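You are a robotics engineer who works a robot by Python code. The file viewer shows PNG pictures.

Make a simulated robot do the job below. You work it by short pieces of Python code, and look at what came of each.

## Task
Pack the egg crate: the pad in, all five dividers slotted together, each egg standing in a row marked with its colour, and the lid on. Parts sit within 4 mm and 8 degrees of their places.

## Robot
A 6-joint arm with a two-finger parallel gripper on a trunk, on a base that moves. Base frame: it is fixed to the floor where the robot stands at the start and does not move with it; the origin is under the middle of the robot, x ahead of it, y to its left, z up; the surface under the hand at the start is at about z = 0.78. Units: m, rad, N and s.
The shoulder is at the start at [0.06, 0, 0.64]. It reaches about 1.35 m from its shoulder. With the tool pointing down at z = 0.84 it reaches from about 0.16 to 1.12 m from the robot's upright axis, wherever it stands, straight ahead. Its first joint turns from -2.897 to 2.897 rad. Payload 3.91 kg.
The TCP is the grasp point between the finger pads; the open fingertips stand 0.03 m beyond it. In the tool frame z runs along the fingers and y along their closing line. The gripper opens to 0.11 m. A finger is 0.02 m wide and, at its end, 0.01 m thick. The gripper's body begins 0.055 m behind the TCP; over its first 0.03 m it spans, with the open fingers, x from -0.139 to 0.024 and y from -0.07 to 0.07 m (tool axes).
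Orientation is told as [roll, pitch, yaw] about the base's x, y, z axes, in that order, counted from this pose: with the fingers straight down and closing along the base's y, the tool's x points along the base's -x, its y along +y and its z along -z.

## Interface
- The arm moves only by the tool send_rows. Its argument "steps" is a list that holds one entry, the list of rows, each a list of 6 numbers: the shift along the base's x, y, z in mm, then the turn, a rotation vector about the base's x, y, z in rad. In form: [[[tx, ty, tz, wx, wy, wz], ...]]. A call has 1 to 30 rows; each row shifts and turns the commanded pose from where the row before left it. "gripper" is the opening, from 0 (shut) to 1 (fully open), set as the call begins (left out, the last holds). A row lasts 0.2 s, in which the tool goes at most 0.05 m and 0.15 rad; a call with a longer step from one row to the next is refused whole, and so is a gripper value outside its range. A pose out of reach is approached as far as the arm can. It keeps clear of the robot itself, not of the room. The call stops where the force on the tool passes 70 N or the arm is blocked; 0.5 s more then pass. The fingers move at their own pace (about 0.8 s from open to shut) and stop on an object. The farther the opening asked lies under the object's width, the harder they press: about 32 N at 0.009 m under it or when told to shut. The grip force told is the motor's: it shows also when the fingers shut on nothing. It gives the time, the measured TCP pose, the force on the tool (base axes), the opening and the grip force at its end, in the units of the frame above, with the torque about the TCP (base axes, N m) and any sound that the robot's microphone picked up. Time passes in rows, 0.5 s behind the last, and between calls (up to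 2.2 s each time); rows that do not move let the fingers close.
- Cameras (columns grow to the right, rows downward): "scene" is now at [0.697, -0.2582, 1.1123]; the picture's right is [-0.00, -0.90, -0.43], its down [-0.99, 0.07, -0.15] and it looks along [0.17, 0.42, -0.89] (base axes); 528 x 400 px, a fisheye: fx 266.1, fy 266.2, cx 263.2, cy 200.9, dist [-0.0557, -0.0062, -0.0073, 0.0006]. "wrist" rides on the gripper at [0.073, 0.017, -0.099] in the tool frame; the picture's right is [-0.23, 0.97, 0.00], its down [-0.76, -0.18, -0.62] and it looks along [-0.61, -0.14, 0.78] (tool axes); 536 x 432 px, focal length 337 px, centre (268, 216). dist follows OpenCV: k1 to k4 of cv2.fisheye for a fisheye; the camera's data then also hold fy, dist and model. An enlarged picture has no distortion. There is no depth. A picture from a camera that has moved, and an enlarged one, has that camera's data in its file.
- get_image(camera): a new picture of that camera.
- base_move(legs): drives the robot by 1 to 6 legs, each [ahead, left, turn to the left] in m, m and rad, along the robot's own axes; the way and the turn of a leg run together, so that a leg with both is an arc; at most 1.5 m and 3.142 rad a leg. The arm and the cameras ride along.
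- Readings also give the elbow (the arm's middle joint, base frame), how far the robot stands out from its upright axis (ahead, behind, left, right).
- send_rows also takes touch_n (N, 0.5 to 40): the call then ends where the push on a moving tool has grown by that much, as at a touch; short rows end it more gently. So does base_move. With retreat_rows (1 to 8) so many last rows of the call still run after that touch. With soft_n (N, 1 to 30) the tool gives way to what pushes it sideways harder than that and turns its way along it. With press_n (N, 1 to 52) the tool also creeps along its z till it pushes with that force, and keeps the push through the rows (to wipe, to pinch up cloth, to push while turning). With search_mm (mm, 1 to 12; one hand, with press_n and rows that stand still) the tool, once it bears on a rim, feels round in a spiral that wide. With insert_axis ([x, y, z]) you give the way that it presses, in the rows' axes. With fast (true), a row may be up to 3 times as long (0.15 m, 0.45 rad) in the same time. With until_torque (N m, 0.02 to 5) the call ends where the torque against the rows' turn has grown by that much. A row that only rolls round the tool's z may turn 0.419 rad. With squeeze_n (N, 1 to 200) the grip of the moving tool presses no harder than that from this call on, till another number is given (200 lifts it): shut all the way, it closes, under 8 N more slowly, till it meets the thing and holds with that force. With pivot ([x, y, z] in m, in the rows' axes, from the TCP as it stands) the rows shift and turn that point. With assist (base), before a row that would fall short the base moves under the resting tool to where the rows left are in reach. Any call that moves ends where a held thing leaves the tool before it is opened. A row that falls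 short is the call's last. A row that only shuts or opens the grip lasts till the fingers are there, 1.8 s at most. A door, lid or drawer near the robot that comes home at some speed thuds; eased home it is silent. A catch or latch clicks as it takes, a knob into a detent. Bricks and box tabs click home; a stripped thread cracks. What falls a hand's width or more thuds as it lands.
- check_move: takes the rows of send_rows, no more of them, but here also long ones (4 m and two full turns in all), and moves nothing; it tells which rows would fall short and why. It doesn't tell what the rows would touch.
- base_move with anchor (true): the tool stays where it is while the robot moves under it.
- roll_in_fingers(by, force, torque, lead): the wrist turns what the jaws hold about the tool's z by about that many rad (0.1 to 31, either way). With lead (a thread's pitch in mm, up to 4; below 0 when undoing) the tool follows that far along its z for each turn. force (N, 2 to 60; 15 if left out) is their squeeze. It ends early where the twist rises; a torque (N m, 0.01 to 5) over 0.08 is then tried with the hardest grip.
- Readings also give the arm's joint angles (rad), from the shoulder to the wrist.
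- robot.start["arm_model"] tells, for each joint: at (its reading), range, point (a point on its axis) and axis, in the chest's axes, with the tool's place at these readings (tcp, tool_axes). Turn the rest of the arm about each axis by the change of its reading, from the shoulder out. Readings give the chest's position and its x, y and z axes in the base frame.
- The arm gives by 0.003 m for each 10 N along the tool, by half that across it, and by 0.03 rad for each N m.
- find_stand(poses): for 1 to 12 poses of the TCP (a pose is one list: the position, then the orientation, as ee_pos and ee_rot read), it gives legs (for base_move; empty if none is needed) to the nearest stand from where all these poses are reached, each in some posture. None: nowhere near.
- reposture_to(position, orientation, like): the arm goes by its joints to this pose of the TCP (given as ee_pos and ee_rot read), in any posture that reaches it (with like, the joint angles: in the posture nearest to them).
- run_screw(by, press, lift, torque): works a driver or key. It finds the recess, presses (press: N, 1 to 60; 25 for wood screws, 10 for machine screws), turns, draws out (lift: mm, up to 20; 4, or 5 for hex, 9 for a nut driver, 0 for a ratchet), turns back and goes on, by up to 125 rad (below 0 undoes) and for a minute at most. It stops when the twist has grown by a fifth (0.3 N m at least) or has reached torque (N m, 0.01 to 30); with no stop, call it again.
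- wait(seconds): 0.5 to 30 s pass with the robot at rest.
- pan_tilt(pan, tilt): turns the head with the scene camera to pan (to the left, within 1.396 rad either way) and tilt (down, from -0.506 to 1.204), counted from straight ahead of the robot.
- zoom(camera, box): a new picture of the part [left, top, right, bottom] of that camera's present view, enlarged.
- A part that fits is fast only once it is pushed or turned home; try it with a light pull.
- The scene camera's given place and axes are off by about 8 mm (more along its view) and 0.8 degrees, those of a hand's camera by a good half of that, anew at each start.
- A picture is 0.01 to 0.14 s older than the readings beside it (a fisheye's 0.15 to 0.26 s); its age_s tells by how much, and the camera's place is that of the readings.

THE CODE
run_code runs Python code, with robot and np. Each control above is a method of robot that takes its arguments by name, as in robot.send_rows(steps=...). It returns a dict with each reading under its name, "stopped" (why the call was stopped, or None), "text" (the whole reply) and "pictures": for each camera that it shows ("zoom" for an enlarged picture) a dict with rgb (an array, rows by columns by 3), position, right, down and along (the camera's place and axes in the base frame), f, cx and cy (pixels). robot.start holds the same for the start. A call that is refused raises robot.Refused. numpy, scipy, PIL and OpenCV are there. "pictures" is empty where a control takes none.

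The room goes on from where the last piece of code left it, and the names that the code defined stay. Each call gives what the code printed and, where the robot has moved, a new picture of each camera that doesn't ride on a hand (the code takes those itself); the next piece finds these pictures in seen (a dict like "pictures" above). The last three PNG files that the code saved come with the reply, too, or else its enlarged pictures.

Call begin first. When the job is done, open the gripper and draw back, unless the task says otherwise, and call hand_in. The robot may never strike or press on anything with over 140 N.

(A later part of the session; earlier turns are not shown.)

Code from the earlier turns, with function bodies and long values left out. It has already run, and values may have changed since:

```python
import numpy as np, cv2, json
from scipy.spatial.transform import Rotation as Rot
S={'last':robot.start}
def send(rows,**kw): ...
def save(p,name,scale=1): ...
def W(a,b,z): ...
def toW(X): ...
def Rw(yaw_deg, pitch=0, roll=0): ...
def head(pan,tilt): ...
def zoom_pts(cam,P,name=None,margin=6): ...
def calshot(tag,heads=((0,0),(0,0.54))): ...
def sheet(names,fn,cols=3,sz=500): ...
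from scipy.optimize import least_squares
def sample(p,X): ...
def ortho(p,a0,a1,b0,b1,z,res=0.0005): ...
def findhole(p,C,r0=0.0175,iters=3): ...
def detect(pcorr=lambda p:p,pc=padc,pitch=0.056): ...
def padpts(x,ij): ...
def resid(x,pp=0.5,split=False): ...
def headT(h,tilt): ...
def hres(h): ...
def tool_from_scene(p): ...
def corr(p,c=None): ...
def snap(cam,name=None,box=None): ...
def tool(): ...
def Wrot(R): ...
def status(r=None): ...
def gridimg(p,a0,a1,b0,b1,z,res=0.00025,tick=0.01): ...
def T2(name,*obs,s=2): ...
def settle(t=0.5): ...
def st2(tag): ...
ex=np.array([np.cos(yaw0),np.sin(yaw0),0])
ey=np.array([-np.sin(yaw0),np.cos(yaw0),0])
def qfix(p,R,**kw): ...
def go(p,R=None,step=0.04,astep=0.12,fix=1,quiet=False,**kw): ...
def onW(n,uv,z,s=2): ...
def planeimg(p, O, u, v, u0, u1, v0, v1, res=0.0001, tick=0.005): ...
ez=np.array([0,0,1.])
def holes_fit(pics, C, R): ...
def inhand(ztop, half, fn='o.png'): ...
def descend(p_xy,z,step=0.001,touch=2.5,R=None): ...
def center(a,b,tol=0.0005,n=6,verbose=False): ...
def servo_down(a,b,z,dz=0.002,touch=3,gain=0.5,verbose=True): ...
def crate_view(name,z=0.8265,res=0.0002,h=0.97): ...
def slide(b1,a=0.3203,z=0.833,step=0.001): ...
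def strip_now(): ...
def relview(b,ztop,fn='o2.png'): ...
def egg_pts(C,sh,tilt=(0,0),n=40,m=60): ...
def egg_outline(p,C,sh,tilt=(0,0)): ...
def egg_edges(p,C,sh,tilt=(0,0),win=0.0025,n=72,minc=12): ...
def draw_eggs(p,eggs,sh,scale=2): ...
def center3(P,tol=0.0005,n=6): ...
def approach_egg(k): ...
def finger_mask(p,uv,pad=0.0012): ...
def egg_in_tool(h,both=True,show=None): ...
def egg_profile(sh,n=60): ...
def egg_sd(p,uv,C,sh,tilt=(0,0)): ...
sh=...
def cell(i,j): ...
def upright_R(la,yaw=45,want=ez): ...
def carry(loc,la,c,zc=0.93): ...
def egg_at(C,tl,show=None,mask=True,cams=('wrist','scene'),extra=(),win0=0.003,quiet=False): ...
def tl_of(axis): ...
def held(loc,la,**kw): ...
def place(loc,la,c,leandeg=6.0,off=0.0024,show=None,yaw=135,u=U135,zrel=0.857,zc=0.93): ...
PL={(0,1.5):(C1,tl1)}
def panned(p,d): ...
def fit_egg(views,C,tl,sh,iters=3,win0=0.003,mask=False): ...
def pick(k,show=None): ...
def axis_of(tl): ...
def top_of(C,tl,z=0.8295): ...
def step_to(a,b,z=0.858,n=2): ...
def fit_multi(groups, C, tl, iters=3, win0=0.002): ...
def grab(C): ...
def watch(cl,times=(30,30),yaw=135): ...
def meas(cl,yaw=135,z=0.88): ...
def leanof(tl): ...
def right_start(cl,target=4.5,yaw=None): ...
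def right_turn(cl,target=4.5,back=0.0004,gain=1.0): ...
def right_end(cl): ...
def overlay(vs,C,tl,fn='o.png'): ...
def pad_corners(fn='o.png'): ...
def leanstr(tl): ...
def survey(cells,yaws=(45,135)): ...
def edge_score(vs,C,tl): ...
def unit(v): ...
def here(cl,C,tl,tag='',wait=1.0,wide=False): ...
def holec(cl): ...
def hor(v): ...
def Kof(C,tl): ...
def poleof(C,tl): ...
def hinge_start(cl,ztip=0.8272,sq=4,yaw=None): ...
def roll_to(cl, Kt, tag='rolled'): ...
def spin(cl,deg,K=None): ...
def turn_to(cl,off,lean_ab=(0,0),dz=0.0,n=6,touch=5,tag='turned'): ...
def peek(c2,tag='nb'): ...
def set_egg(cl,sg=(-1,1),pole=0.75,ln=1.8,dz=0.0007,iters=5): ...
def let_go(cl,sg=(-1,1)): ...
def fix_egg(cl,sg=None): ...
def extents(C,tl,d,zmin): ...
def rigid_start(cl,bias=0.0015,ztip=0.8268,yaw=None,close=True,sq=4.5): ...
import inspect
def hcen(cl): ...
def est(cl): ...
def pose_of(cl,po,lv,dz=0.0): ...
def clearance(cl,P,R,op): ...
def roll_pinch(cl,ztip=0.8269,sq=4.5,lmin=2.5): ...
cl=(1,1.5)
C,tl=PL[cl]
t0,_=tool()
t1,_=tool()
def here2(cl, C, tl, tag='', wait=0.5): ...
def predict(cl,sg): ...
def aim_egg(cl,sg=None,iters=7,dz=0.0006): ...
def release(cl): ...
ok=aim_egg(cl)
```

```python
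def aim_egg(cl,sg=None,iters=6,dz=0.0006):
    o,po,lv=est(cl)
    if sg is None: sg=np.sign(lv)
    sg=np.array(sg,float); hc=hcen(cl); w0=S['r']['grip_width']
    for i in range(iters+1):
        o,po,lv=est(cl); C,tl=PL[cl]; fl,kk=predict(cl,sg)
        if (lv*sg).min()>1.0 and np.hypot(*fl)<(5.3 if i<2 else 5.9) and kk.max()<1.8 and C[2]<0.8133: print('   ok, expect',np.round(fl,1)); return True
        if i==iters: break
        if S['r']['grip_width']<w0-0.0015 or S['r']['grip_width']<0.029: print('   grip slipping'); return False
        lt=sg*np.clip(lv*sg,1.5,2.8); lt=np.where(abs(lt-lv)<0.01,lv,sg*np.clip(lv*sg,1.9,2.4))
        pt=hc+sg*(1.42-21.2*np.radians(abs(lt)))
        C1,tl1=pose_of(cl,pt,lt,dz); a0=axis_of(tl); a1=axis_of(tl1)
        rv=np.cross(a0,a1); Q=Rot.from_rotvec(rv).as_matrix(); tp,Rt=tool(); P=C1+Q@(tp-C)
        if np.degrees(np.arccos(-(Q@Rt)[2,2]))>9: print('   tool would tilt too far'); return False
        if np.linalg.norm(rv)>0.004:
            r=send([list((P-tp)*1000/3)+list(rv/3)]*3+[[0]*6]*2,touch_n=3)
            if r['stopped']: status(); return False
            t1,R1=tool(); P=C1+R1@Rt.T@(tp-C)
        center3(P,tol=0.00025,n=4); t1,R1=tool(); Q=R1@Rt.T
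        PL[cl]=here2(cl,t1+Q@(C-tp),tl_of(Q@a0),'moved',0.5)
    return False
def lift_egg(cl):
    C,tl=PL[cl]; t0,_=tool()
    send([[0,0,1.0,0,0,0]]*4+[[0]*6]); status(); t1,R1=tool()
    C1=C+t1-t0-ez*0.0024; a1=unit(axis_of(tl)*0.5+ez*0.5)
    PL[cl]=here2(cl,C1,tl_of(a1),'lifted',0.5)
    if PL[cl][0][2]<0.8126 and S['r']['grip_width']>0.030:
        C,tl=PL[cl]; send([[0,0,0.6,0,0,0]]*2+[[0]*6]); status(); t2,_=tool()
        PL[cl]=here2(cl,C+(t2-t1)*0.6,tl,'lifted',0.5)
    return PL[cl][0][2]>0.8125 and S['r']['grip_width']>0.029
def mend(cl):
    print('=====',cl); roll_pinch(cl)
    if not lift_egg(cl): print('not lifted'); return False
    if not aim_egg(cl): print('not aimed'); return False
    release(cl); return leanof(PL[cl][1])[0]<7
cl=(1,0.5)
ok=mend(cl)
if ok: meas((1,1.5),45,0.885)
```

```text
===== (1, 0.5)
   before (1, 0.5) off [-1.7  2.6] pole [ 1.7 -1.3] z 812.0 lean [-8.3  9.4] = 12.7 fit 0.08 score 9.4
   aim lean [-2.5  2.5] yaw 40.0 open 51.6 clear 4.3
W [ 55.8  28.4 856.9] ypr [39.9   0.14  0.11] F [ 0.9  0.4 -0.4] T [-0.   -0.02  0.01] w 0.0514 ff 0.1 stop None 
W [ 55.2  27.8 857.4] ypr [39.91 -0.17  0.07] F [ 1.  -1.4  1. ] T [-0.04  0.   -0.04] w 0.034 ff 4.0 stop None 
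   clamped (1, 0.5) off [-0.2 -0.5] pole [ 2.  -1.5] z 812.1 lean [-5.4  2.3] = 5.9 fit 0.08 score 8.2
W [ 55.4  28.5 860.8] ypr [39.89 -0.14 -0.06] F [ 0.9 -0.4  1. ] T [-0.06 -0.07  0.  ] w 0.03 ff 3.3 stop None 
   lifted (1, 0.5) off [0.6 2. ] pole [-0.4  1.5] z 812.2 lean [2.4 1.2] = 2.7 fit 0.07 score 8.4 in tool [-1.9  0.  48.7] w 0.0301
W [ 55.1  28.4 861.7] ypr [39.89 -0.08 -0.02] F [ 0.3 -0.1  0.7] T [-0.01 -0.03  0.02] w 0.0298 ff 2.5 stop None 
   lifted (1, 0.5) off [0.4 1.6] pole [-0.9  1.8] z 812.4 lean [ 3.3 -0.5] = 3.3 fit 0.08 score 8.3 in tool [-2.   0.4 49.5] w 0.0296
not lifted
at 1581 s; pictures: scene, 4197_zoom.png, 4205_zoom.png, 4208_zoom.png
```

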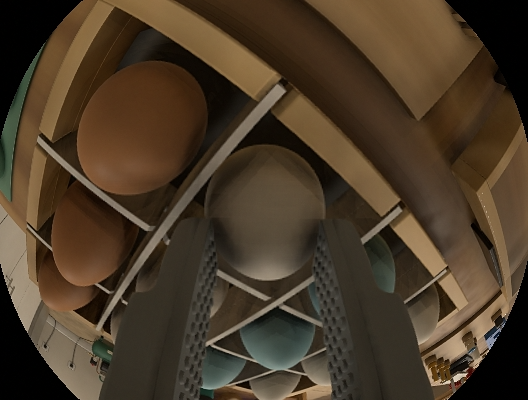

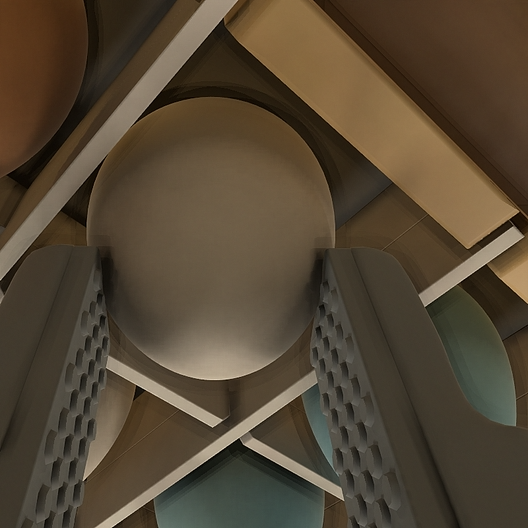

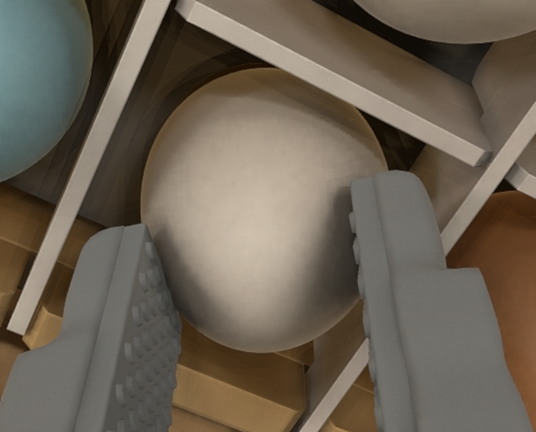

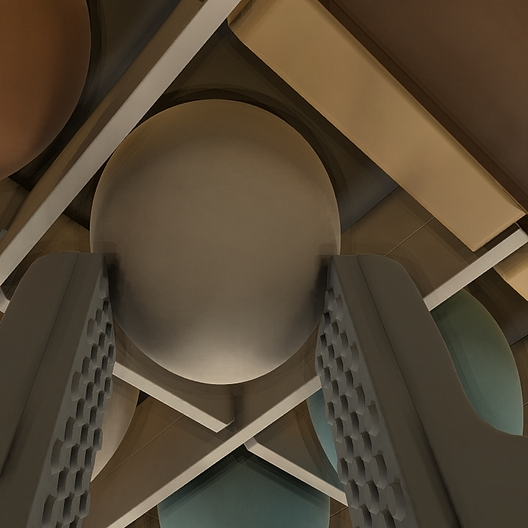

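```python
release(cl)
meas((1,1.5),45,0.885)
def hinge_pinch(cl,ztip=0.8268,sq=7,xoff=0.003):
    tp,_=tool(); assert tp[2]>0.878
    def yawof():
        ln,w_=leanof(PL[cl][1]); y=np.degrees(np.arctan2(w_@ey,w_@ex)); return (y+20)%180-20
    P=PL[cl][0].copy(); P[2]=0.885; go(P,Rw(yawof()),fix=0,quiet=True,gripper=0.5,step=0.03)
    PL[cl]=here(cl,*PL[cl],'before',1.2); C,tl=PL[cl]; ln,w_=leanof(tl)
    yaw=yawof(); R=Rw(yaw); y_=R[:,1]
    p0,p1=extents(C,tl,y_,ztip+0.001); P=(p0+p1)/2+w_*xoff*min(1,ln/14)+y_*0.0003; P[2]=ztip+0.030
    op=(p1-p0)@y_+0.005; cle=clearance(cl,P,R,op)
    print('   yaw',round(yaw,1),'open',round(op*1000,1),'clear',round(cle*1000,1)); assert cle>0.002
    go(P+ez*0.022,R,step=0.01,quiet=True,gripper=op/0.11)
    r=go(P+ez*0.002,R,step=0.003,touch_n=2,fix=0,quiet=True); assert not r['stopped']
    for i in range(12):
        p0_,_=tool(); e=P-p0_
        if abs(e@y_)<0.0004 and np.hypot(*e[:2])<0.001 and -0.0003<e[2]<0.0005: break
        send([list(e*650)+[0,0,0],[0]*6],touch_n=2)
    status()
    send([[0]*6]*9,gripper=0,squeeze_n=sq); status()
    PL[cl]=here(cl,C,tl,'clamped',0.6)
def lift_egg(cl,h=3.0):
    C,tl=PL[cl]; t0,_=tool(); ln,w_=leanof(tl)
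    send([list(-w_*0.3)+[0,0,0]]+[list(ez*h/3-w_*0.15)+[0,0,0]]*3+[[0]*6]); status(); t1,R1=tool()
    PL[cl]=here2(cl,C+t1-t0-ez*0.001,tl,'lifted',0.5)
    return PL[cl][0][2]>0.8127 and S['r']['grip_width']>0.030
hinge_pinch(cl); print(lift_egg(cl)); overlay(S['vs'],*PL[cl])
```

```text
free (1, 0.5) off [ 2.3 -1.2] pole [-2.4  2.7] z 812.0 lean [11.2 -9.4] = 14.8 fit 0.04 score 10.0
1589.4 (1, 1.5) [ 55.25  81.97 812.1 ] [-2.16 -4.7 ] 5.18 fit 0.06
   before (1, 0.5) off [ 1.7 -1.6] pole [-2.8  2.2] z 812.0 lean [10.8 -9.1] = 14.2 fit 0.07 score 8.8
   yaw 139.8 open 41.2 clear 0.0
Traceback (most recent call last):
  File "code110", line 28, in <module>
    hinge_pinch(cl); print(lift_egg(cl)); overlay(S['vs'],*PL[cl])
    ~~~~~~~~~~~^^^^
  File "code110", line 13, in hinge_pinch
    print('   yaw',round(yaw,1),'open',round(op*1000,1),'clear',round(cle*1000,1)); assert cle>0.002
                                                                                           ^^^^^^^^^
AssertionError
at 1594 s; pictures: scene, o.png
```

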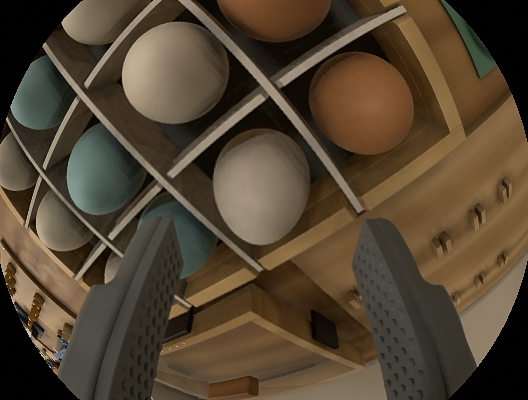

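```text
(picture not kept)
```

```python
def clearance(cl,P,R,op,detail=False):
    m=1; who=None
    for c_ in PL:
        if c_==cl or abs(c_[0]-cl[0])>1.1 or abs(c_[1]-cl[1])>1.1: continue
        Q=egg_pts(PL[c_][0],sh,PL[c_][1],50,60); L=(Q-P)@R
        th=0.010+np.clip(0.030-L[:,2],0,0.03)*0.15
        dx=np.maximum(abs(L[:,0])-0.010,0); dy=np.maximum(np.maximum(op/2-abs(L[:,1]),abs(L[:,1])-op/2-th),0); dz=np.maximum(L[:,2]-0.030,0)
        d=np.sqrt(dx**2+dy**2+dz**2).min()
        if d<m: m=d; who=c_
    return (m,who) if detail else m
C,tl=PL[cl]; ln,w_=leanof(tl)
for dy in (-10,0,10):
    R=Rw(139.8+dy); y_=R[:,1]; p0,p1=extents(C,tl,y_,0.8278); x_=R[:,0]*np.sign(R[:,0]@w_)
    for xo in (0.003,0.0,-0.003):
        P=(p0+p1)/2+x_*xo; P[2]=0.8568
        print(dy,xo,clearance(cl,P,R,0.041,True))
```

```text
-10 0.003 (np.float64(0.0040318971171865005), (1, -0.5))
-10 0.0 (np.float64(0.006702549705495228), (1, -0.5))
-10 -0.003 (np.float64(0.009453407446550693), (1, -0.5))
0 0.003 (np.float64(0.0007171210603736727), (1, -0.5))
0 0.0 (np.float64(0.0028401299521232217), (1, -0.5))
0 -0.003 (np.float64(0.005254894426943271), (1, -0.5))
10 0.003 (np.float64(0.00021773549314077663), (1, -0.5))
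10 0.0 (np.float64(0.001664807953420171), (1, -0.5))
10 -0.003 (np.float64(0.0033878411887532257), (1, -0.5))
at 1594 s; pictures: none, as the robot has not moved
```

```python
def hinge_pinch(cl,ztip=0.8268,sq=7,xoff=0.003):
    tp,_=tool(); assert tp[2]>0.878
    def plan():
        C,tl=PL[cl]; ln,w_=leanof(tl); y0=(np.degrees(np.arctan2(w_@ey,w_@ex))+20)%180-20; out=[]; x0=xoff*min(1,ln/14)
        for dy in (0,-4,4,-8,8,-12,12,-18,18):
            R=Rw(y0+dy); y_=R[:,1]; p0,p1=extents(C,tl,y_,ztip+0.001); x_=R[:,0]*np.sign(R[:,0]@w_); op=(p1-p0)@y_+0.005
            for xo in (x0,x0-0.0015,x0-0.003):
                P=(p0+p1)/2+x_*xo+y_*0.0003; P[2]=ztip+0.030; cle=clearance(cl,P,R,op)
                out.append((abs(dy)*ln/70+(x0-xo)*500+(0 if cle>0.0025 else 100),y0+dy,P,op,cle))
                if out[-1][0]==0: return out[-1][1:]
        return min(out,key=lambda t_:t_[0])[1:]
    yaw,P,op,cle=plan()
    P=PL[cl][0].copy(); P[2]=0.885; go(P,Rw(yaw),fix=0,quiet=True,gripper=0.5,step=0.03)
    PL[cl]=here(cl,*PL[cl],'before',1.2); C,tl=PL[cl]
    yaw,P,op,cle=plan(); R=Rw(yaw); y_=R[:,1]
    print('   yaw',round(yaw,1),'open',round(op*1000,1),'clear',round(cle*1000,1)); assert cle>0.002
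    go(P+ez*0.022,R,step=0.01,quiet=True,gripper=op/0.11)
    r=go(P+ez*0.002,R,step=0.003,touch_n=2,fix=0,quiet=True); assert not r['stopped']
    for i in range(12):
        p0_,_=tool(); e=P-p0_
        if abs(e@y_)<0.0004 and np.hypot(*e[:2])<0.001 and -0.0003<e[2]<0.0005: break
        send([list(e*650)+[0,0,0],[0]*6],touch_n=2)
    status()
    send([[0]*6]*9,gripper=0,squeeze_n=sq); status()
    PL[cl]=here(cl,C,tl,'clamped',0.6)
hinge_pinch(cl); print(lift_egg(cl)); overlay(S['vs'],*PL[cl])
```

```text
before (1, 0.5) off [ 1.7 -1.5] pole [-2.8  2.3] z 812.0 lean [10.8 -9.1] = 14.3 fit 0.07 score 8.6
   yaw 136.1 open 41.1 clear 2.8
W [ 60.6  23.8 856.8] ypr [135.92  -0.09  -0.12] F [-0.3 -0.3  0.3] T [-0.01 -0.01  0.03] w 0.0405 ff 0.0 stop None 
W [ 60.3  23.3 857.6] ypr [136.14  -0.16  -0.04] F [-0.4  0.8  0.6] T [-0.03 -0.02  0.  ] w 0.032 ff 8.5 stop None 
   clamped (1, 0.5) off [ 1.4 -1.7] pole [-2.4  2.6] z 812.0 lean [  9.2 -10.3] = 14.0 fit 0.09 score 8.3
W [ 59.6  23.5 859.4] ypr [136.15  -0.13  -0.02] F [ 1.5 -0.2 -0.2] T [ 0.02 -0.04 -0.01] w 0.032 ff 7.8 stop None 
   lifted (1, 0.5) off [ 0.8 -1.8] pole [-3.   2.5] z 814.1 lean [  9.2 -10.3] = 13.9 fit 0.08 score 8.5 in tool [-4.1 -0.1 45.8] w 0.032
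True
at 1606 s; pictures: scene, o.png
```

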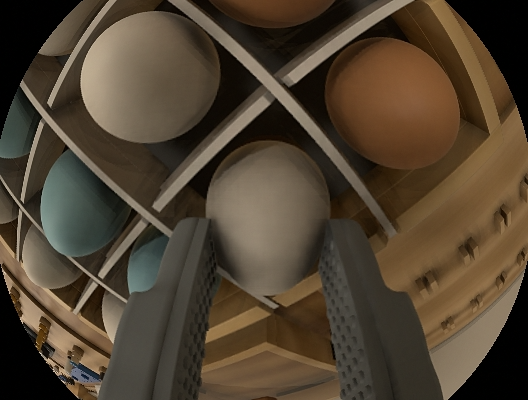

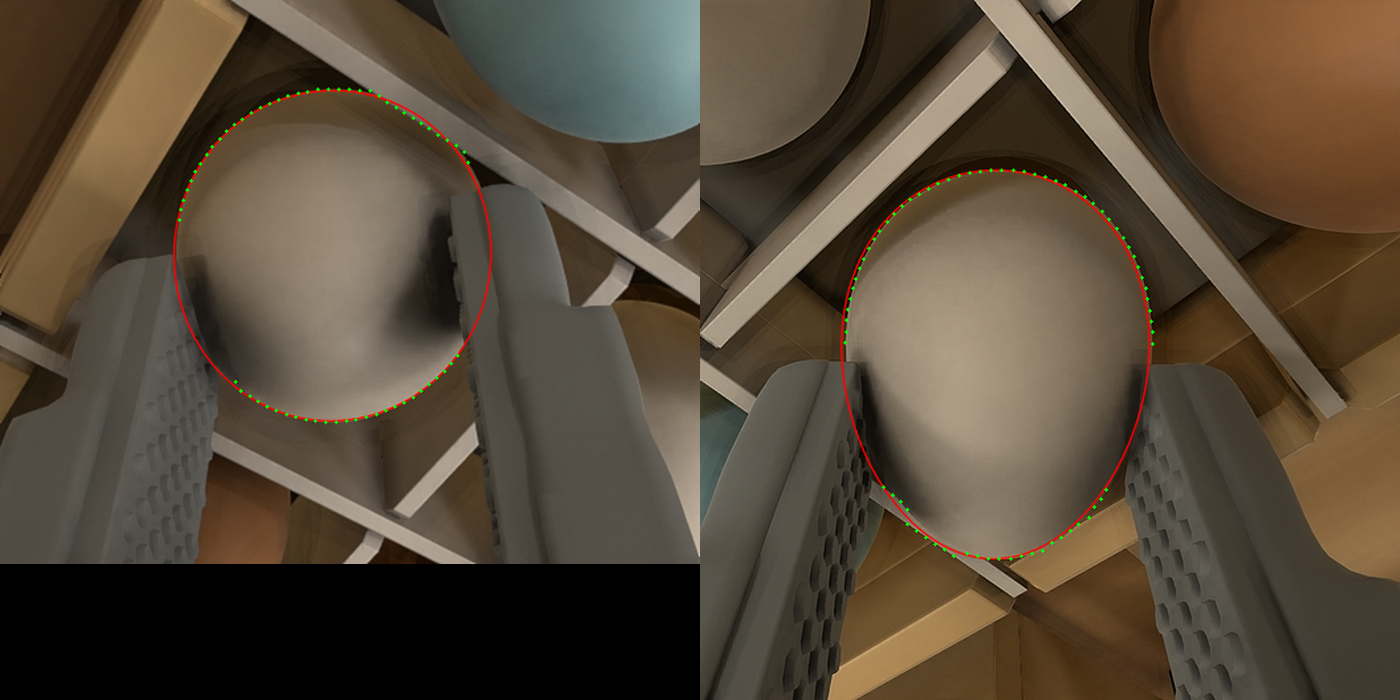

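```python
def aim_egg(cl,sg=None,iters=6,dz=0.0006,maxtilt=16):
    o,po,lv=est(cl)
    if sg is None: sg=np.sign(lv)
    sg=np.array(sg,float); hc=hcen(cl); w0=S['r']['grip_width']
    for i in range(iters+1):
        o,po,lv=est(cl); C,tl=PL[cl]; fl,kk=predict(cl,sg)
        if (lv*sg).min()>1.0 and np.hypot(*fl)<(5.3 if i<3 else 5.9) and kk.max()<1.8 and C[2]<0.8133: print('   ok, expect',np.round(fl,1)); return True
        if i==iters: break
        if S['r']['grip_width']<w0-0.0015 or S['r']['grip_width']<0.029: print('   grip slipping'); return False
        lt=sg*np.clip(lv*sg,1.5,2.8); lt=np.where(abs(lt-lv)<0.01,lv,sg*np.clip(lv*sg,1.9,2.3))
        big=np.hypot(*(lt-lv))>2
        pt=hc+sg*((1.1 if big else 1.42)-21.2*np.radians(abs(lt)))
        C1,tl1=pose_of(cl,pt,lt,0.002 if big else dz); a0=axis_of(tl); a1=axis_of(tl1)
        rv=np.cross(a0,a1); Q=Rot.from_rotvec(rv).as_matrix(); tp,Rt=tool(); P=C1+Q@(tp-C)
        if np.degrees(np.arccos(-(Q@Rt)[2,2]))>maxtilt: print('   tool would tilt too far'); return False
        if np.linalg.norm(rv)>0.004:
            n=6 if big else 3
            r=send([list((P-tp)*1000/n)+list(rv/n)]*n+[[0]*6]*2)
            if r['stopped']: status(); return False
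            t1,R1=tool(); P=C1+R1@Rt.T@(tp-C)
        if not big: center3(P,tol=0.00025,n=4)
        t1,R1=tool(); Q=R1@Rt.T; Cp=t1+Q@(C-tp); ap=Q@a0
        PL[cl]=here2(cl,Cp,tl_of(ap),'moved',0.5)
        if np.linalg.norm(axis_of(PL[cl][1])-ap)>0.06 or abs(S['r']['contact_force'][2])>3.5: print('   did not follow'); status(); return False
    return False
ok=aim_egg(cl); status()
if ok: release(cl); meas((1,1.5),135,0.890)
```

```text
moved (1, 0.5) off [ 1.7 -1. ] pole [ 0.6 -0.3] z 814.8 lean [ 2.6 -1.7] = 3.1 fit 0.08 score 8.2 in tool [-4.   0.1 45.8] w 0.032
   moved (1, 0.5) off [ 2.4 -0.8] pole [ 1.6 -0. ] z 812.8 lean [ 2.1 -1.9] = 2.8 fit 0.07 score 8.3 in tool [-4.   0.1 45.8] w 0.032
   moved (1, 0.5) off [ 2.  -1.1] pole [1.4 0.1] z 812.3 lean [ 1.4 -2.9] = 3.3 fit 0.09 score 8.1 in tool [-4.  -0.  46.2] w 0.0318
   did not follow
W [ 55.3  30.4 858.5] ypr [136.21  10.34   0.88] F [-2.3 -0.5  3.8] T [-0.    0.05  0.  ] w 0.0318 ff 7.1 stop None 
W [ 55.3  30.4 858.5] ypr [136.21  10.34   0.88] F [-2.3 -0.5  3.8] T [-0.    0.05  0.  ] w 0.0318 ff 7.1 stop None
at 1613 s; pictures: scene, 4314_zoom.png, 4329_zoom.png, 4332_zoom.png
```

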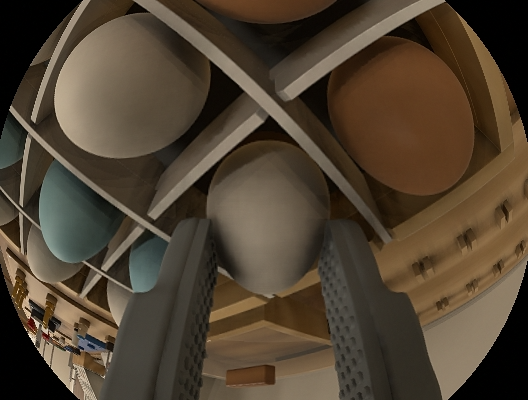

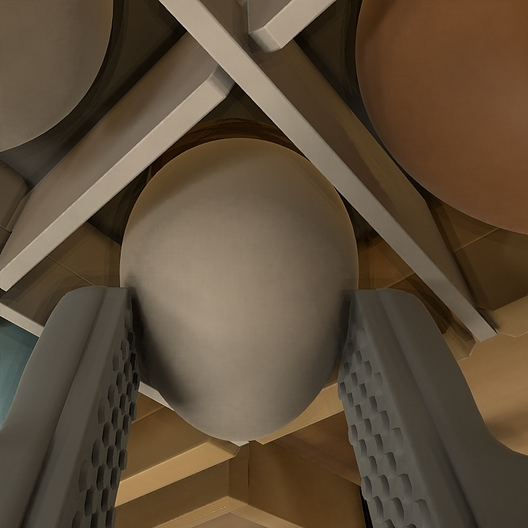

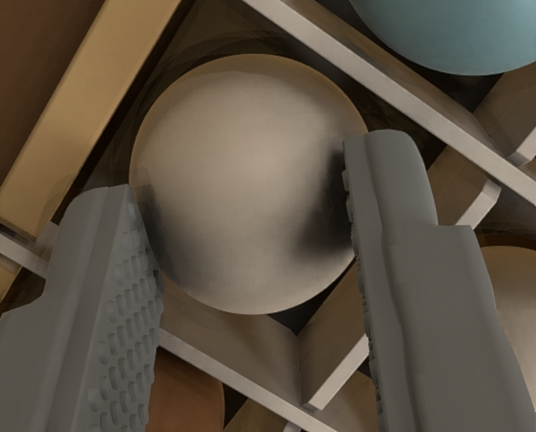

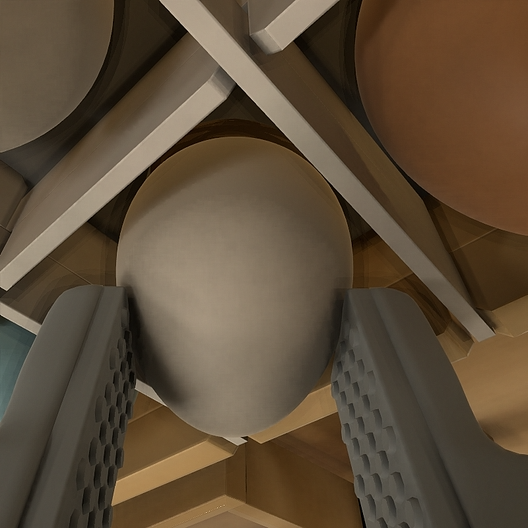

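```python
C,tl=PL[cl]
send([[0,0,0.7,0,0,0]]*2+[[0]*6]*2); status()
PL[cl]=here2(cl,C+ez*0.0005,tl,'raised',1.0); status(); print(predict(cl,np.array([1,-1])))
tp,Rt=tool(); w=S['r']['grip_width']
for sx in(-1,1):
  for sy in(-1,1):
    print(sx,sy,np.round(toW(tp+Rt@np.array([sx*0.01,sy*(w/2+0.010),0.03]))*1000,1),np.round(toW(tp+Rt@np.array([sx*0.01,sy*(w/2),0.03]))*1000,1))
overlay(S['vs'],*PL[cl])
```

```text
W [ 55.4  30.  859. ] ypr [136.21  10.37   0.73] F [-0.2  0.7 -0.6] T [0.01 0.   0.01] w 0.0318 ff 6.8 stop None 
   raised (1, 0.5) off [ 2.1 -1.3] pole [ 1.5 -0. ] z 812.9 lean [ 1.4 -3.1] = 3.4 fit 0.08 score 8.3 in tool [-4.1 -0.1 46.3] w 0.0318
W [ 55.3  30.1 859.2] ypr [136.21  10.39   0.71] F [-0.3 -0.8 -0.9] T [-0.02 -0.03  0.02] w 0.0318 ff 7.1 stop None 
(array([ 1.6221, -4.408 ]), array([1.7108, 1.3035]))
-1 -1 [ 69.8  51.5 827.5] [ 62.9  44.3 827.6]
-1 1 [ 33.9  14.2 828.2] [ 40.8  21.4 828. ]
1 -1 [ 84.   37.9 831.1] [ 77.1  30.7 831.3]
1 1 [ 48.1   0.6 831.8] [ 55.    7.8 831.6]
at 1615 s; pictures: scene, o.png
```

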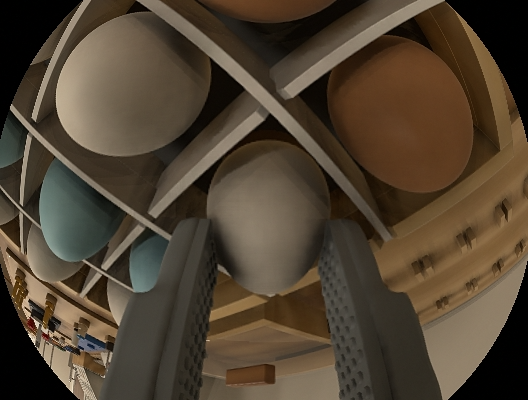

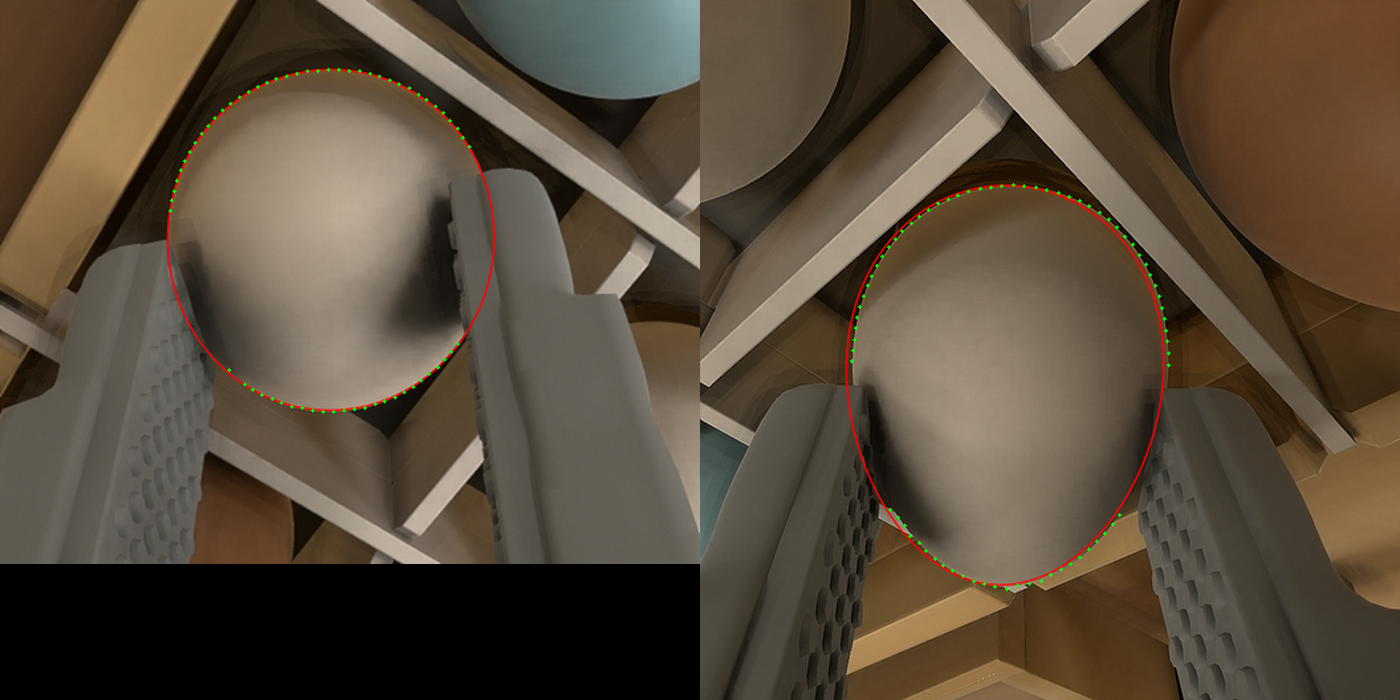

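```python
release(cl); meas((1,1.5),135,0.890); meas((0,0.5),135,0.890); print(leanstr(PL[(0,0.5)][1]))
```

```text
free (1, 0.5) off [-2.4  2.5] pole [ 2.1 -0.8] z 812.0 lean [-10.8   7.9] = 13.5 fit 0.08 score 9.1
1623.4 (1, 1.5) [ 54.71  81.56 812.1 ] [-2.  -4.5] 4.93 fit 0.08
1626.3 (0, 0.5) [ -1.53  30.86 812.03] [-8.39 13.14] 15.79 fit 0.06
[-8.8 13.6] = 16.4
at 1626 s; pictures: scene, o.png
```

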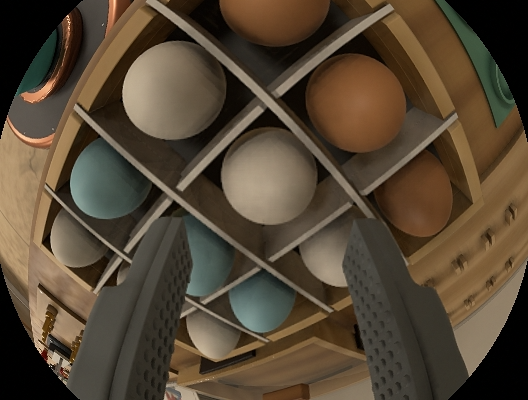

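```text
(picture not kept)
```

```python
RIM={}
def set_rim(cl,yaw):
    o,po,lv=est(cl); sg=np.sign(lv); K=po+21.2*np.radians(lv)
    d=np.array([0.075,0.475]); t=np.radians(yaw-45); bias=np.array([[np.cos(t),-np.sin(t)],[np.sin(t),np.cos(t)]])@d-d
    ex_=hcen(cl)+bias+sg*np.array([1.65,1.95])
    rim=np.where(sg*(ex_-K)<0.5,(2*K+ex_)/3,ex_-sg*0.3)
    RIM[cl]=(sg,rim); print('   rim: rest',np.round(K,2),'expected',np.round(ex_,2))
def aim_egg(cl,iters=7,dz=0.0006,maxtilt=16):
    sg,rim=RIM[cl]; w0=S['r']['grip_width']
    for i in range(iters+1):
        o,po,lv=est(cl); C,tl=PL[cl]; fl=np.degrees((rim-po)/21.2); mg=sg*(rim-po-21.2*np.radians(lv))
        if (lv*sg).min()>1.0 and np.hypot(*fl)<(5.6 if i<3 else 6.3) and mg.min()>0.2 and C[2]<0.8132: print('   ok, expect',np.round(fl,1),'margin',np.round(mg,2)); return True
        if i==iters: break
        if S['r']['grip_width']<w0-0.0015 or S['r']['grip_width']<0.029: print('   grip slipping'); return False
        lt=sg*np.clip(lv*sg,1.3,2.6); lt=np.where(abs(lt-lv)<0.01,lv,sg*np.clip(lv*sg,1.7,2.0))
        big=np.hypot(*(lt-lv))>2
        pt=rim-sg*(0.6+21.2*np.radians(abs(lt)))
        C1,tl1=pose_of(cl,pt,lt,0.002 if big else dz); a0=axis_of(tl); a1=axis_of(tl1)
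        rv=np.cross(a0,a1); tp,Rt=tool()
        if np.linalg.norm(rv)<0.004: rv=rv*0
        Q=Rot.from_rotvec(rv).as_matrix(); P=C1+Q@(tp-C)
        if np.degrees(np.arccos(-(Q@Rt)[2,2]))>maxtilt: print('   tool would tilt too far'); return False
        if rv.any():
            n=6 if big else 3; P_=P+ez*(0 if big else 0.0007)
            r=send([list((P_-tp)*1000/n)+list(rv/n)]*n+[[0]*6]*2)
            if r['stopped']: status(); return False
            t1,R1=tool(); P=C1+R1@Rt.T@(tp-C)
        if not big:
            for k in range(6):
                p0,_=tool(); e=P-p0
                if np.abs(toW(P)-toW(p0))[:2].max()<0.0003 and -0.0005<e[2]<0.0004: break
                send([list(e*600)+[0,0,0],[0]*6,[0]*6])
        t1,R1=tool(); Q=R1@Rt.T; Cp=t1+Q@(C-tp); ap=Q@a0
        PL[cl]=here2(cl,Cp,tl_of(ap),'moved',0.5)
        if np.linalg.norm(axis_of(PL[cl][1])-ap)>0.06 or abs(S['r']['contact_force'][2])>3.5: print('   did not follow'); status(); return False
    return False
src=inspect.getsource(hinge_pinch).replace("    yaw,P,op,cle=plan(); R=Rw(yaw); y_=R[:,1]\n","    yaw,P,op,cle=plan(); R=Rw(yaw); y_=R[:,1]; set_rim(cl,yaw)\n")
HP=src; exec(src)
def mend(cl):
    print('=====',cl); hinge_pinch(cl)
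    if not lift_egg(cl): print('not lifted'); return False
    if not aim_egg(cl): print('not aimed'); return False
    release(cl); return leanof(PL[cl][1])[0]<7
ok=mend(cl); print(ok)
```

```text
===== (1, 0.5)
   before (1, 0.5) off [-2.3  2.4] pole [ 2.3 -0.8] z 812.0 lean [-11.    7.7] = 13.5 fit 0.08 score 9.0
   rim: rest [-1.79  2.03] expected [-1.87  1.63]
   yaw 140.8 open 41.1 clear 2.8
W [ 51.6  31.2 856.8] ypr [140.9    0.04   0.15] F [ 0.4 -0.   0.7] T [ 0.02 -0.01 -0.01] w 0.0418 ff 0.1 stop None 
W [ 51.5  31.3 856.7] ypr [140.9    0.02  -0.19] F [ 0.  -0.9  0.5] T [-0.04  0.01  0.03] w 0.0339 ff 4.0 stop None 
   clamped (1, 0.5) off [-2.4  2.6] pole [ 2.4 -1.2] z 812.0 lean [-11.6   9. ] = 14.9 fit 0.11 score 7.8
W [ 52.   30.2 859.9] ypr [140.89  -0.01  -0.26] F [ 0.   0.2 -0.5] T [-0.02  0.    0.01] w 0.0339 ff 4.0 stop None 
   lifted (1, 0.5) off [-2.   1.6] pole [ 2.8 -1.9] z 815.2 lean [-11.5   8.4] = 14.4 fit 0.1 score 7.7 in tool [ 2.  -0.6 44.8] w 0.0339
   moved (1, 0.5) off [-1.   1.3] pole [-0.1  0.6] z 814.3 lean [-2.2  1.9] = 2.9 fit 0.09 score 8.4 in tool [ 1.9 -0.6 45. ] w 0.0339
   moved (1, 0.5) off [-1.1  1.3] pole [-0.2  0.3] z 813.0 lean [-2.1  2.3] = 3.1 fit 0.09 score 8.5 in tool [ 1.8 -0.6 44.9] w 0.0339
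   moved (1, 0.5) off [-1.6  1.4] pole [-0.7  0.5] z 812.7 lean [-2.1  2.2] = 3.1 fit 0.09 score 8.5 in tool [ 1.8 -0.7 44.9] w 0.0339
   ok, expect [-2.9  3.7] margin [0.29 0.56]
   free (1, 0.5) off [-1.9  1.3] pole [-0.8  0.3] z 812.1 lean [-2.8  2.3] = 3.6 fit 0.08 score 9.4
True
at 1654 s; pictures: scene, o.png
```

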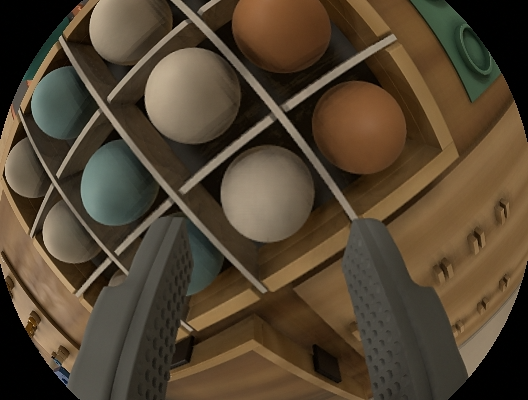

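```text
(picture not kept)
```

```python
for cl in [(0,0.5),(-1,0.5)]:
    ok=mend(cl)
    if not ok: break
if ok: meas((1,0.5),140,0.890)
```

```text
===== (0, 0.5)
   before (0, 0.5) off [-1.5  3. ] pole [ 2.  -2.5] z 812.0 lean [-8.5 13.4] = 16.1 fit 0.06 score 8.9
   rim: rest [-1.12  2.46] expected [-1.83  1.95]
   yaw 122.4 open 41.1 clear 4.3
W [ -5.1  36.2 857.1] ypr [122.62  -0.21  -0.03] F [-0.1  0.1  0.1] T [-0.01 -0.01 -0.02] w 0.0411 ff 0.0 stop None 
W [ -4.8  35.2 857. ] ypr [122.63  -0.22   0.1 ] F [-0.2  0.2  0.7] T [-0.04  0.03 -0.01] w 0.0334 ff 6.7 stop None 
   clamped (0, 0.5) off [-2.   2.4] pole [ 1.7 -2.7] z 812.0 lean [-8.9 12.3] = 15.4 fit 0.08 score 8.4
W [ -4.3  35.4 859.3] ypr [122.63  -0.23   0.1 ] F [ 0.8  0.5 -0.3] T [0.01 0.01 0.02] w 0.0334 ff 6.4 stop None 
   lifted (0, 0.5) off [-1.4  2.7] pole [ 2.3 -2.3] z 814.2 lean [-9.1 11.9] = 15.1 fit 0.08 score 8.2 in tool [ 5.7  0.2 45.2] w 0.0334
   moved (0, 0.5) off [-0.9  1.8] pole [0.1 1.1] z 814.1 lean [-2.4  1.7] = 2.9 fit 0.1 score 8.4 in tool [ 5.5  0.  45.3] w 0.0334
   moved (0, 0.5) off [-1.   1.9] pole [0.1 1.3] z 812.3 lean [-2.6  1.5] = 3.0 fit 0.11 score 8.4 in tool [ 5.6  0.  45.4] w 0.0334
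   ok, expect [-4.4  2.8] margin [0.69 0.47]
   free (0, 0.5) off [-1.9  2.2] pole [0.3 1. ] z 812.0 lean [-5.5  2.9] = 6.2 fit 0.08 score 9.5
===== (-1, 0.5)
   before (-1, 0.5) off [-1.6  3. ] pole [ 1.8 -2. ] z 811.6 lean [-8.3 12.3] = 15.0 fit 0.07 score 9.4
   rim: rest [-1.27  2.49] expected [-1.84  2.11]
   yaw 124.0 open 40.8 clear 10.6
W [-60.1  34.3 856.3] ypr [123.86  -0.17   0.25] F [ 0.6 -1.   0.7] T [0.03 0.01 0.02] w 0.0412 ff 0.1 stop None 
W [-60.6  34.6 856.9] ypr [124.17  -0.17   0.26] F [ 0.2 -0.  -0.6] T [-0.02 -0.01  0.04] w 0.0332 ff 5.6 stop None 
   clamped (-1, 0.5) off [-2.   2.4] pole [ 1.7 -1.8] z 812.0 lean [-9.  10.1] = 13.7 fit 0.1 score 8.2
W [-59.9  35.  860.1] ypr [124.16  -0.17   0.24] F [ 0.3 -1.5  0.5] T [-0.01 -0.    0.01] w 0.0332 ff 6.7 stop None 
   lifted (-1, 0.5) off [-1.4  2.7] pole [ 2.4 -1.5] z 814.9 lean [-9.  10.1] = 13.7 fit 0.08 score 7.9 in tool [ 5.1  0.1 45.2] w 0.0332
   moved (-1, 0.5) off [-0.9  1.2] pole [0.2 0.6] z 814.6 lean [-2.4  1.6] = 2.9 fit 0.1 score 8.1 in tool [ 4.9 -0.1 45.3] w 0.0332
   moved (-1, 0.5) off [-0.9  1.9] pole [0.1 1.2] z 812.3 lean [-2.5  1.7] = 3.0 fit 0.11 score 8.3 in tool [ 5.  -0.1 45.3] w 0.0332
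   ok, expect [-4.5  3. ] margin [0.73 0.49]
   free (-1, 0.5) off [-2.   2.4] pole [0.6 0.5] z 812.1 lean [-6.1  4.7] = 7.8 fit 0.06 score 9.4
at 1703 s; pictures: scene, o.png
```

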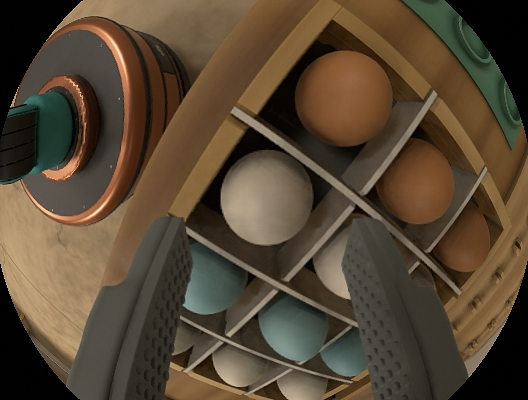

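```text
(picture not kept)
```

```python
def mend2(cl,lim=6.3):
    for k in range(3):
        print('=====',cl); hinge_pinch(cl)
        if not lift_egg(cl): print('not lifted'); return False
        if not aim_egg(cl): print('not aimed'); return False
        release(cl)
        if leanof(PL[cl][1])[0]<lim: return True
    return False
for cl in [(-1,0.5),(-1,1.5),(0,1.5)]:
    ok=mend2(cl)
    if not ok: break
if ok: meas((1,1.5),45,0.890)
```

```text
===== (-1, 0.5)
   before (-1, 0.5) off [-2.1  2.3] pole [0.3 0.4] z 812.1 lean [-5.8  4.6] = 7.4 fit 0.07 score 9.4
   rim: rest [-1.84  2.08] expected [-1.87  1.96]
   yaw 142.0 open 41.3 clear 7.7
W [-61.8  32.5 856.5] ypr [141.82   0.04   0.33] F [ 0.4 -0.1  0.5] T [ 0.02 -0.01  0.04] w 0.0413 ff 0.2 stop None 
W [-61.7  31.6 857.5] ypr [141.83   0.    -0.03] F [0.3 0.6 0.7] T [-0.03  0.01 -0.04] w 0.0337 ff 7.6 stop None 
   clamped (-1, 0.5) off [-2.2  1.8] pole [0.5 0.4] z 812.2 lean [-6.6  3.2] = 7.3 fit 0.1 score 7.4
W [-60.4  31.9 858.9] ypr [141.83  -0.01  -0.01] F [ 0.7 -0.8 -0.4] T [0.   0.   0.01] w 0.0337 ff 8.0 stop None 
   lifted (-1, 0.5) off [-0.9  1.9] pole [1.6 0.5] z 814.1 lean [-6.1  3.4] = 7.0 fit 0.09 score 7.9 in tool [ 3.8 -0.6 45.2] w 0.0337
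   moved (-1, 0.5) off [-1.6  1.1] pole [-0.6  0.2] z 814.5 lean [-2.3  2.3] = 3.3 fit 0.1 score 7.9 in tool [ 3.8 -0.6 45.2] w 0.0337
   moved (-1, 0.5) off [-1.3  1.2] pole [-0.4  0.3] z 812.3 lean [-2.3  2.3] = 3.3 fit 0.09 score 8.0 in tool [ 3.8 -0.6 45.2] w 0.0337
   moved (-1, 0.5) off [-1.3  1.3] pole [-0.4  0.3] z 812.4 lean [-2.3  2.3] = 3.3 fit 0.1 score 7.9 in tool [ 3.8 -0.6 45.3] w 0.0337
   ok, expect [-4.   4.7] margin [0.65 0.89]
   free (-1, 0.5) off [-2.6  1.7] pole [-0.2  0. ] z 812.1 lean [-5.7  4.2] = 7.1 fit 0.07 score 9.3
===== (-1, 0.5)
   before (-1, 0.5) off [-2.6  1.8] pole [-0.2  0.1] z 812.1 lean [-5.6  4.1] = 7.0 fit 0.07 score 9.3
   rim: rest [-2.33  1.62] expected [-1.87  1.94]
   yaw 144.1 open 41.3 clear 7.7
W [-61.9  31.7 857. ] ypr [144.14  -0.09  -0.02] F [-0.2 -0.5 -1.4] T [ 0.02 -0.01 -0.03] w 0.0408 ff 0.1 stop None 
W [-62.   32.  857.1] ypr [144.14  -0.1   -0.33] F [ 0.4 -0.1  0.4] T [-0.03 -0.02 -0.01] w 0.0343 ff 3.9 stop None 
   clamped (-1, 0.5) off [-2.5  2.2] pole [0.4 0.3] z 812.1 lean [-7.   4.5] = 8.3 fit 0.11 score 7.2
W [-60.8  31.3 859.6] ypr [144.14  -0.14  -0.39] F [-0.4  0.4 -1.4] T [ 0.    0.   -0.03] w 0.0343 ff 4.7 stop None 
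   lifted (-1, 0.5) off [-1.5  1.9] pole [0.6 0.2] z 814.8 lean [-5.1  3.9] = 6.5 fit 0.11 score 7.8 in tool [ 3.5 -0.3 44.9] w 0.0343
   moved (-1, 0.5) off [-1.9  1.5] pole [-0.9  0.5] z 813.0 lean [-2.6  2.2] = 3.4 fit 0.1 score 7.8 in tool [ 3.5 -0.4 45. ] w 0.0343
   ok, expect [-3.5  3.2] margin [0.35 0.37]
   free (-1, 0.5) off [-2.4  1.5] pole [-0.9  0.3] z 812.1 lean [-3.8  2.9] = 4.8 fit 0.07 score 9.3
===== (-1, 1.5)
   before (-1, 1.5) off [-0.8  3.4] pole [ 2.5 -2.1] z 811.6 lean [-8.1 13.2] = 15.7 fit 0.06 score 8.7
   rim: rest [-0.47  2.81] expected [-1.55  2.13]
   yaw 121.6 open 40.7 clear 12.8
W [-59.5  92.  856.6] ypr [121.64   0.08  -0.13] F [-0.2 -0.4  1. ] T [-0.    0.01 -0.01] w 0.0404 ff 0.0 stop None 
W [-59.7  92.  856.5] ypr [121.64  -0.37   0.02] F [ 0.7 -0.1  0. ] T [ 0.02 -0.   -0.02] w 0.0335 ff 8.4 stop None 
   clamped (-1, 1.5) off [-1.1  3.3] pole [ 2.3 -2. ] z 812.0 lean [-8.4 12.9] = 15.6 fit 0.08 score 7.6
W [-59.8  91.3 859. ] ypr [121.64  -0.38   0.01] F [ 0.3  0.1 -0.9] T [ 0.01  0.02 -0.01] w 0.0332 ff 6.7 stop None 
   lifted (-1, 1.5) off [-0.9  2.9] pole [ 3.2 -1.8] z 813.6 lean [-10.1  11.3] = 15.3 fit 0.08 score 7.7 in tool [ 5.5 -0.  45.4] w 0.0332
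   moved (-1, 1.5) off [-0.1  1.4] pole [0.9 1. ] z 814.4 lean [-2.3  1.2] = 2.5 fit 0.11 score 8.1 in tool [ 5.4 -0.1 45.6] w 0.0332
   moved (-1, 1.5) off [-0.3  2.3] pole [0.7 1.6] z 812.9 lean [-2.6  1.7] = 3.1 fit 0.11 score 8.0 in tool [ 5.4 -0.1 45.6] w 0.0332
   moved (-1, 1.5) off [-0.6  2.3] pole [0.6 1.6] z 812.2 lean [-2.9  1.6] = 3.3 fit 0.1 score 8.2 in tool [ 5.4 -0.2 45.7] w 0.033
   ok, expect [-4.9  2.6] margin [0.74 0.36]
   free (-1, 1.5) off [-1.5  2.7] pole [0.9 1.2] z 812.0 lean [-5.7  3.7] = 6.8 fit 0.07 score 9.1
===== (-1, 1.5)
   before (-1, 1.5) off [-1.7  2.5] pole [0.4 0.9] z 812.1 lean [-5.3  3.7] = 6.5 fit 0.08 score 8.3
   rim: rest [-1.5   2.29] expected [-1.59  1.94]
   yaw 144.6 open 41.3 clear 10.5
W [-61.3  88.3 857. ] ypr [144.7   -0.15   0.06] F [-0.3  0.8 -0.8] T [-0.01 -0.02  0.01] w 0.0413 ff 0.1 stop None 
W [-60.9  88.  856.8] ypr [144.7   -0.18   0.17] F [ 0.3 -0.1  0.1] T [ 0.    0.02 -0.01] w 0.0346 ff 7.5 stop None 
   clamped (-1, 1.5) off [-1.8  2. ] pole [0.4 0.3] z 812.2 lean [-5.2  4.1] = 6.7 fit 0.11 score 7.0
W [-60.3  88.3 859.2] ypr [144.7   -0.18   0.18] F [-0.8  0.1 -0.6] T [ 0.02 -0.05  0.03] w 0.0346 ff 6.7 stop None 
   lifted (-1, 1.5) off [-1.1  2.3] pole [1.  0.6] z 814.7 lean [-5.   4.2] = 6.6 fit 0.11 score 7.6 in tool [ 3.9 -0.3 44.5] w 0.0346
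   moved (-1, 1.5) off [-1.6  2.1] pole [-0.7  1.3] z 813.5 lean [-2.3  2. ] = 3.0 fit 0.11 score 7.6 in tool [ 3.8 -0.3 44.6] w 0.0346
   moved (-1, 1.5) off [-1.2  1.2] pole [-0.2  0.3] z 812.3 lean [-2.4  2. ] = 3.1 fit 0.11 score 7.6 in tool [ 3.9 -0.3 44.6] w 0.0346
   moved (-1, 1.5) off [-0.9  1.6] pole [0.1 0.7] z 813.1 lean [-2.3  2.1] = 3.1 fit 0.11 score 7.5 in tool [ 3.9 -0.3 44.6] w 0.0346
   ok, expect [-4.3  3.9] margin [0.76 0.65]
   free (-1, 1.5) off [-2.   2.3] pole [0.3 0.4] z 812.1 lean [-5.4  4.5] = 7.1 fit 0.06 score 8.4
===== (-1, 1.5)
   before (-1, 1.5) off [-2.   2.3] pole [0.2 0.5] z 812.1 lean [-5.4  4.2] = 6.9 fit 0.08 score 8.3
   rim: rest [-1.76  2.11] expected [-1.59  1.96]
   yaw 142.0 open 41.3 clear 11.6
W [-61.2  88.6 856.5] ypr [142.17   0.22   0.26] F [-0.2  0.8  0.7] T [-0.02  0.    0.03] w 0.0416 ff 0.1 stop None 
W [-61.1  88.1 856.8] ypr [142.18   0.19  -0.24] F [-0.3  1.  -0.3] T [-0.01  0.01  0.  ] w 0.0349 ff 4.6 stop None 
   clamped (-1, 1.5) off [-1.9  2.3] pole [0.7 0.7] z 812.2 lean [-6.3  3.8] = 7.4 fit 0.07 score 6.7
W [-61.1  89.2 859.3] ypr [142.19   0.19  -0.23] F [-0.5 -0.2 -0.6] T [-0.01  0.03  0.01] w 0.0349 ff 4.5 stop None 
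   lifted (-1, 1.5) off [-1.8  3.1] pole [0.6 1.5] z 815.9 lean [-5.8  3.8] = 6.9 fit 0.1 score 7.8 in tool [ 3.5 -0.4 43.9] w 0.0349
   moved (-1, 1.5) off [-1.   0.3] pole [-0.4 -0.6] z 813.9 lean [-1.5  2.1] = 2.6 fit 0.1 score 7.8 in tool [ 3.5 -0.4 43.9] w 0.0349
   moved (-1, 1.5) off [-1.1  2. ] pole [-0.4  1.1] z 813.0 lean [-1.6  2.1] = 2.6 fit 0.11 score 7.8 in tool [ 3.5 -0.4 44. ] w 0.0349
   moved (-1, 1.5) off [-1.   1.8] pole [-0.4  0.9] z 812.6 lean [-1.6  2.1] = 2.6 fit 0.11 score 7.8 in tool [ 3.5 -0.4 44. ] w 0.0349
   ok, expect [-3.6  3.1] margin [0.76 0.35]
   free (-1, 1.5) off [-1.1  2.8] pole [0.9 1.6] z 812.1 lean [-4.8  2.7] = 5.5 fit 0.07 score 8.3
===== (0, 1.5)
   before (0, 1.5) off [-0.2 -1. ] pole [4.2 1.8] z 812.1 lean [-10.4  -6.6] = 12.4 fit 0.05 score 9.7
   rim: rest [ 0.3 -0.7] expected [-0.96 -1.67]
   yaw 36.5 open 41.1 clear 3.9
W [ -3.6  81.  857. ] ypr [36.27  0.3  -0.2 ] F [ 0.4 -0.  -0.6] T [-0.    0.03  0.03] w 0.0411 ff 0.2 stop None 
W [ -3.7  81.2 857.2] ypr [36.27 -0.09 -0.2 ] F [0.2 1.1 1.4] T [-0.03 -0.05 -0.05] w 0.0336 ff 6.9 stop None 
   clamped (0, 1.5) off [-0.2 -0.8] pole [4.5 1.6] z 812.1 lean [-11.3  -5.8] = 12.8 fit 0.06 score 8.0
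W [ -1.9  81.2 861.8] ypr [36.73 -0.07  0.  ] F [ 0.4 -0.7  5.1] T [-0.07 -0.04  0.  ] w 0.0282 ff 6.3 stop None 
   lifted (0, 1.5) off [ 1.1 -0.9] pole [5.8 1.5] z 812.0 lean [-11.4  -5.8] = 12.9 fit 0.04 score 7.2 in tool [-3.5 -0.3 49.8] w 0.0281
not lifted
at 1849 s; pictures: scene, o.png
```

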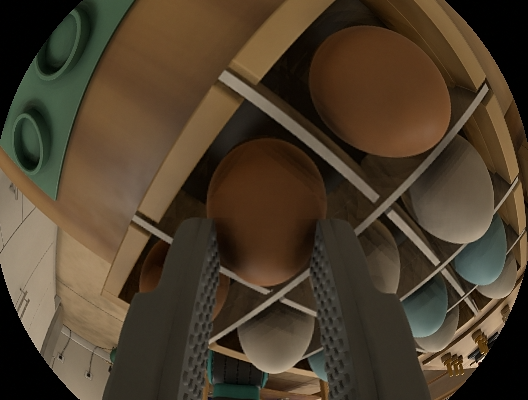

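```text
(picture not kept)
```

```python
release(cl)
GV=survey([(0,1.5),(1,1.5),(1,0.5),(0,0.5),(-1,0.5),(-1,1.5)])
crate_view('cv9',0.8265)
```

```text
free (0, 1.5) off [-0.6 -0.3] pole [5.8 2.2] z 812.0 lean [-15.5  -6. ] = 16.8 fit 0.05 score 9.5
(-1, 0.5) off cell [-2.1  2.5] = 3.2 z 812.1 lean [-5.1  2.1] = 5.5 fit 0.08
(-1, 1.5) off cell [-1.1  3. ] = 3.2 z 812.1 lean [-4.9  2.5] = 5.5 fit 0.08
(0, 0.5) off cell [-1.3  2.9] = 3.2 z 812.1 lean [-5.7  3.8] = 6.8 fit 0.08
(0, 1.5) off cell [-0.8 -0.3] = 0.9 z 811.8 lean [-15.1  -5.7] = 16.4 fit 0.06
(1, 0.5) off cell [-1.9  1.3] = 2.3 z 812.1 lean [-4.5  0.9] = 4.6 fit 0.08
(1, 1.5) off cell [ 0.  -2.2] = 2.2 z 812.0 lean [-1.6 -6. ] = 6.3 fit 0.07
at 1893 s; pictures: scene, o.png
```

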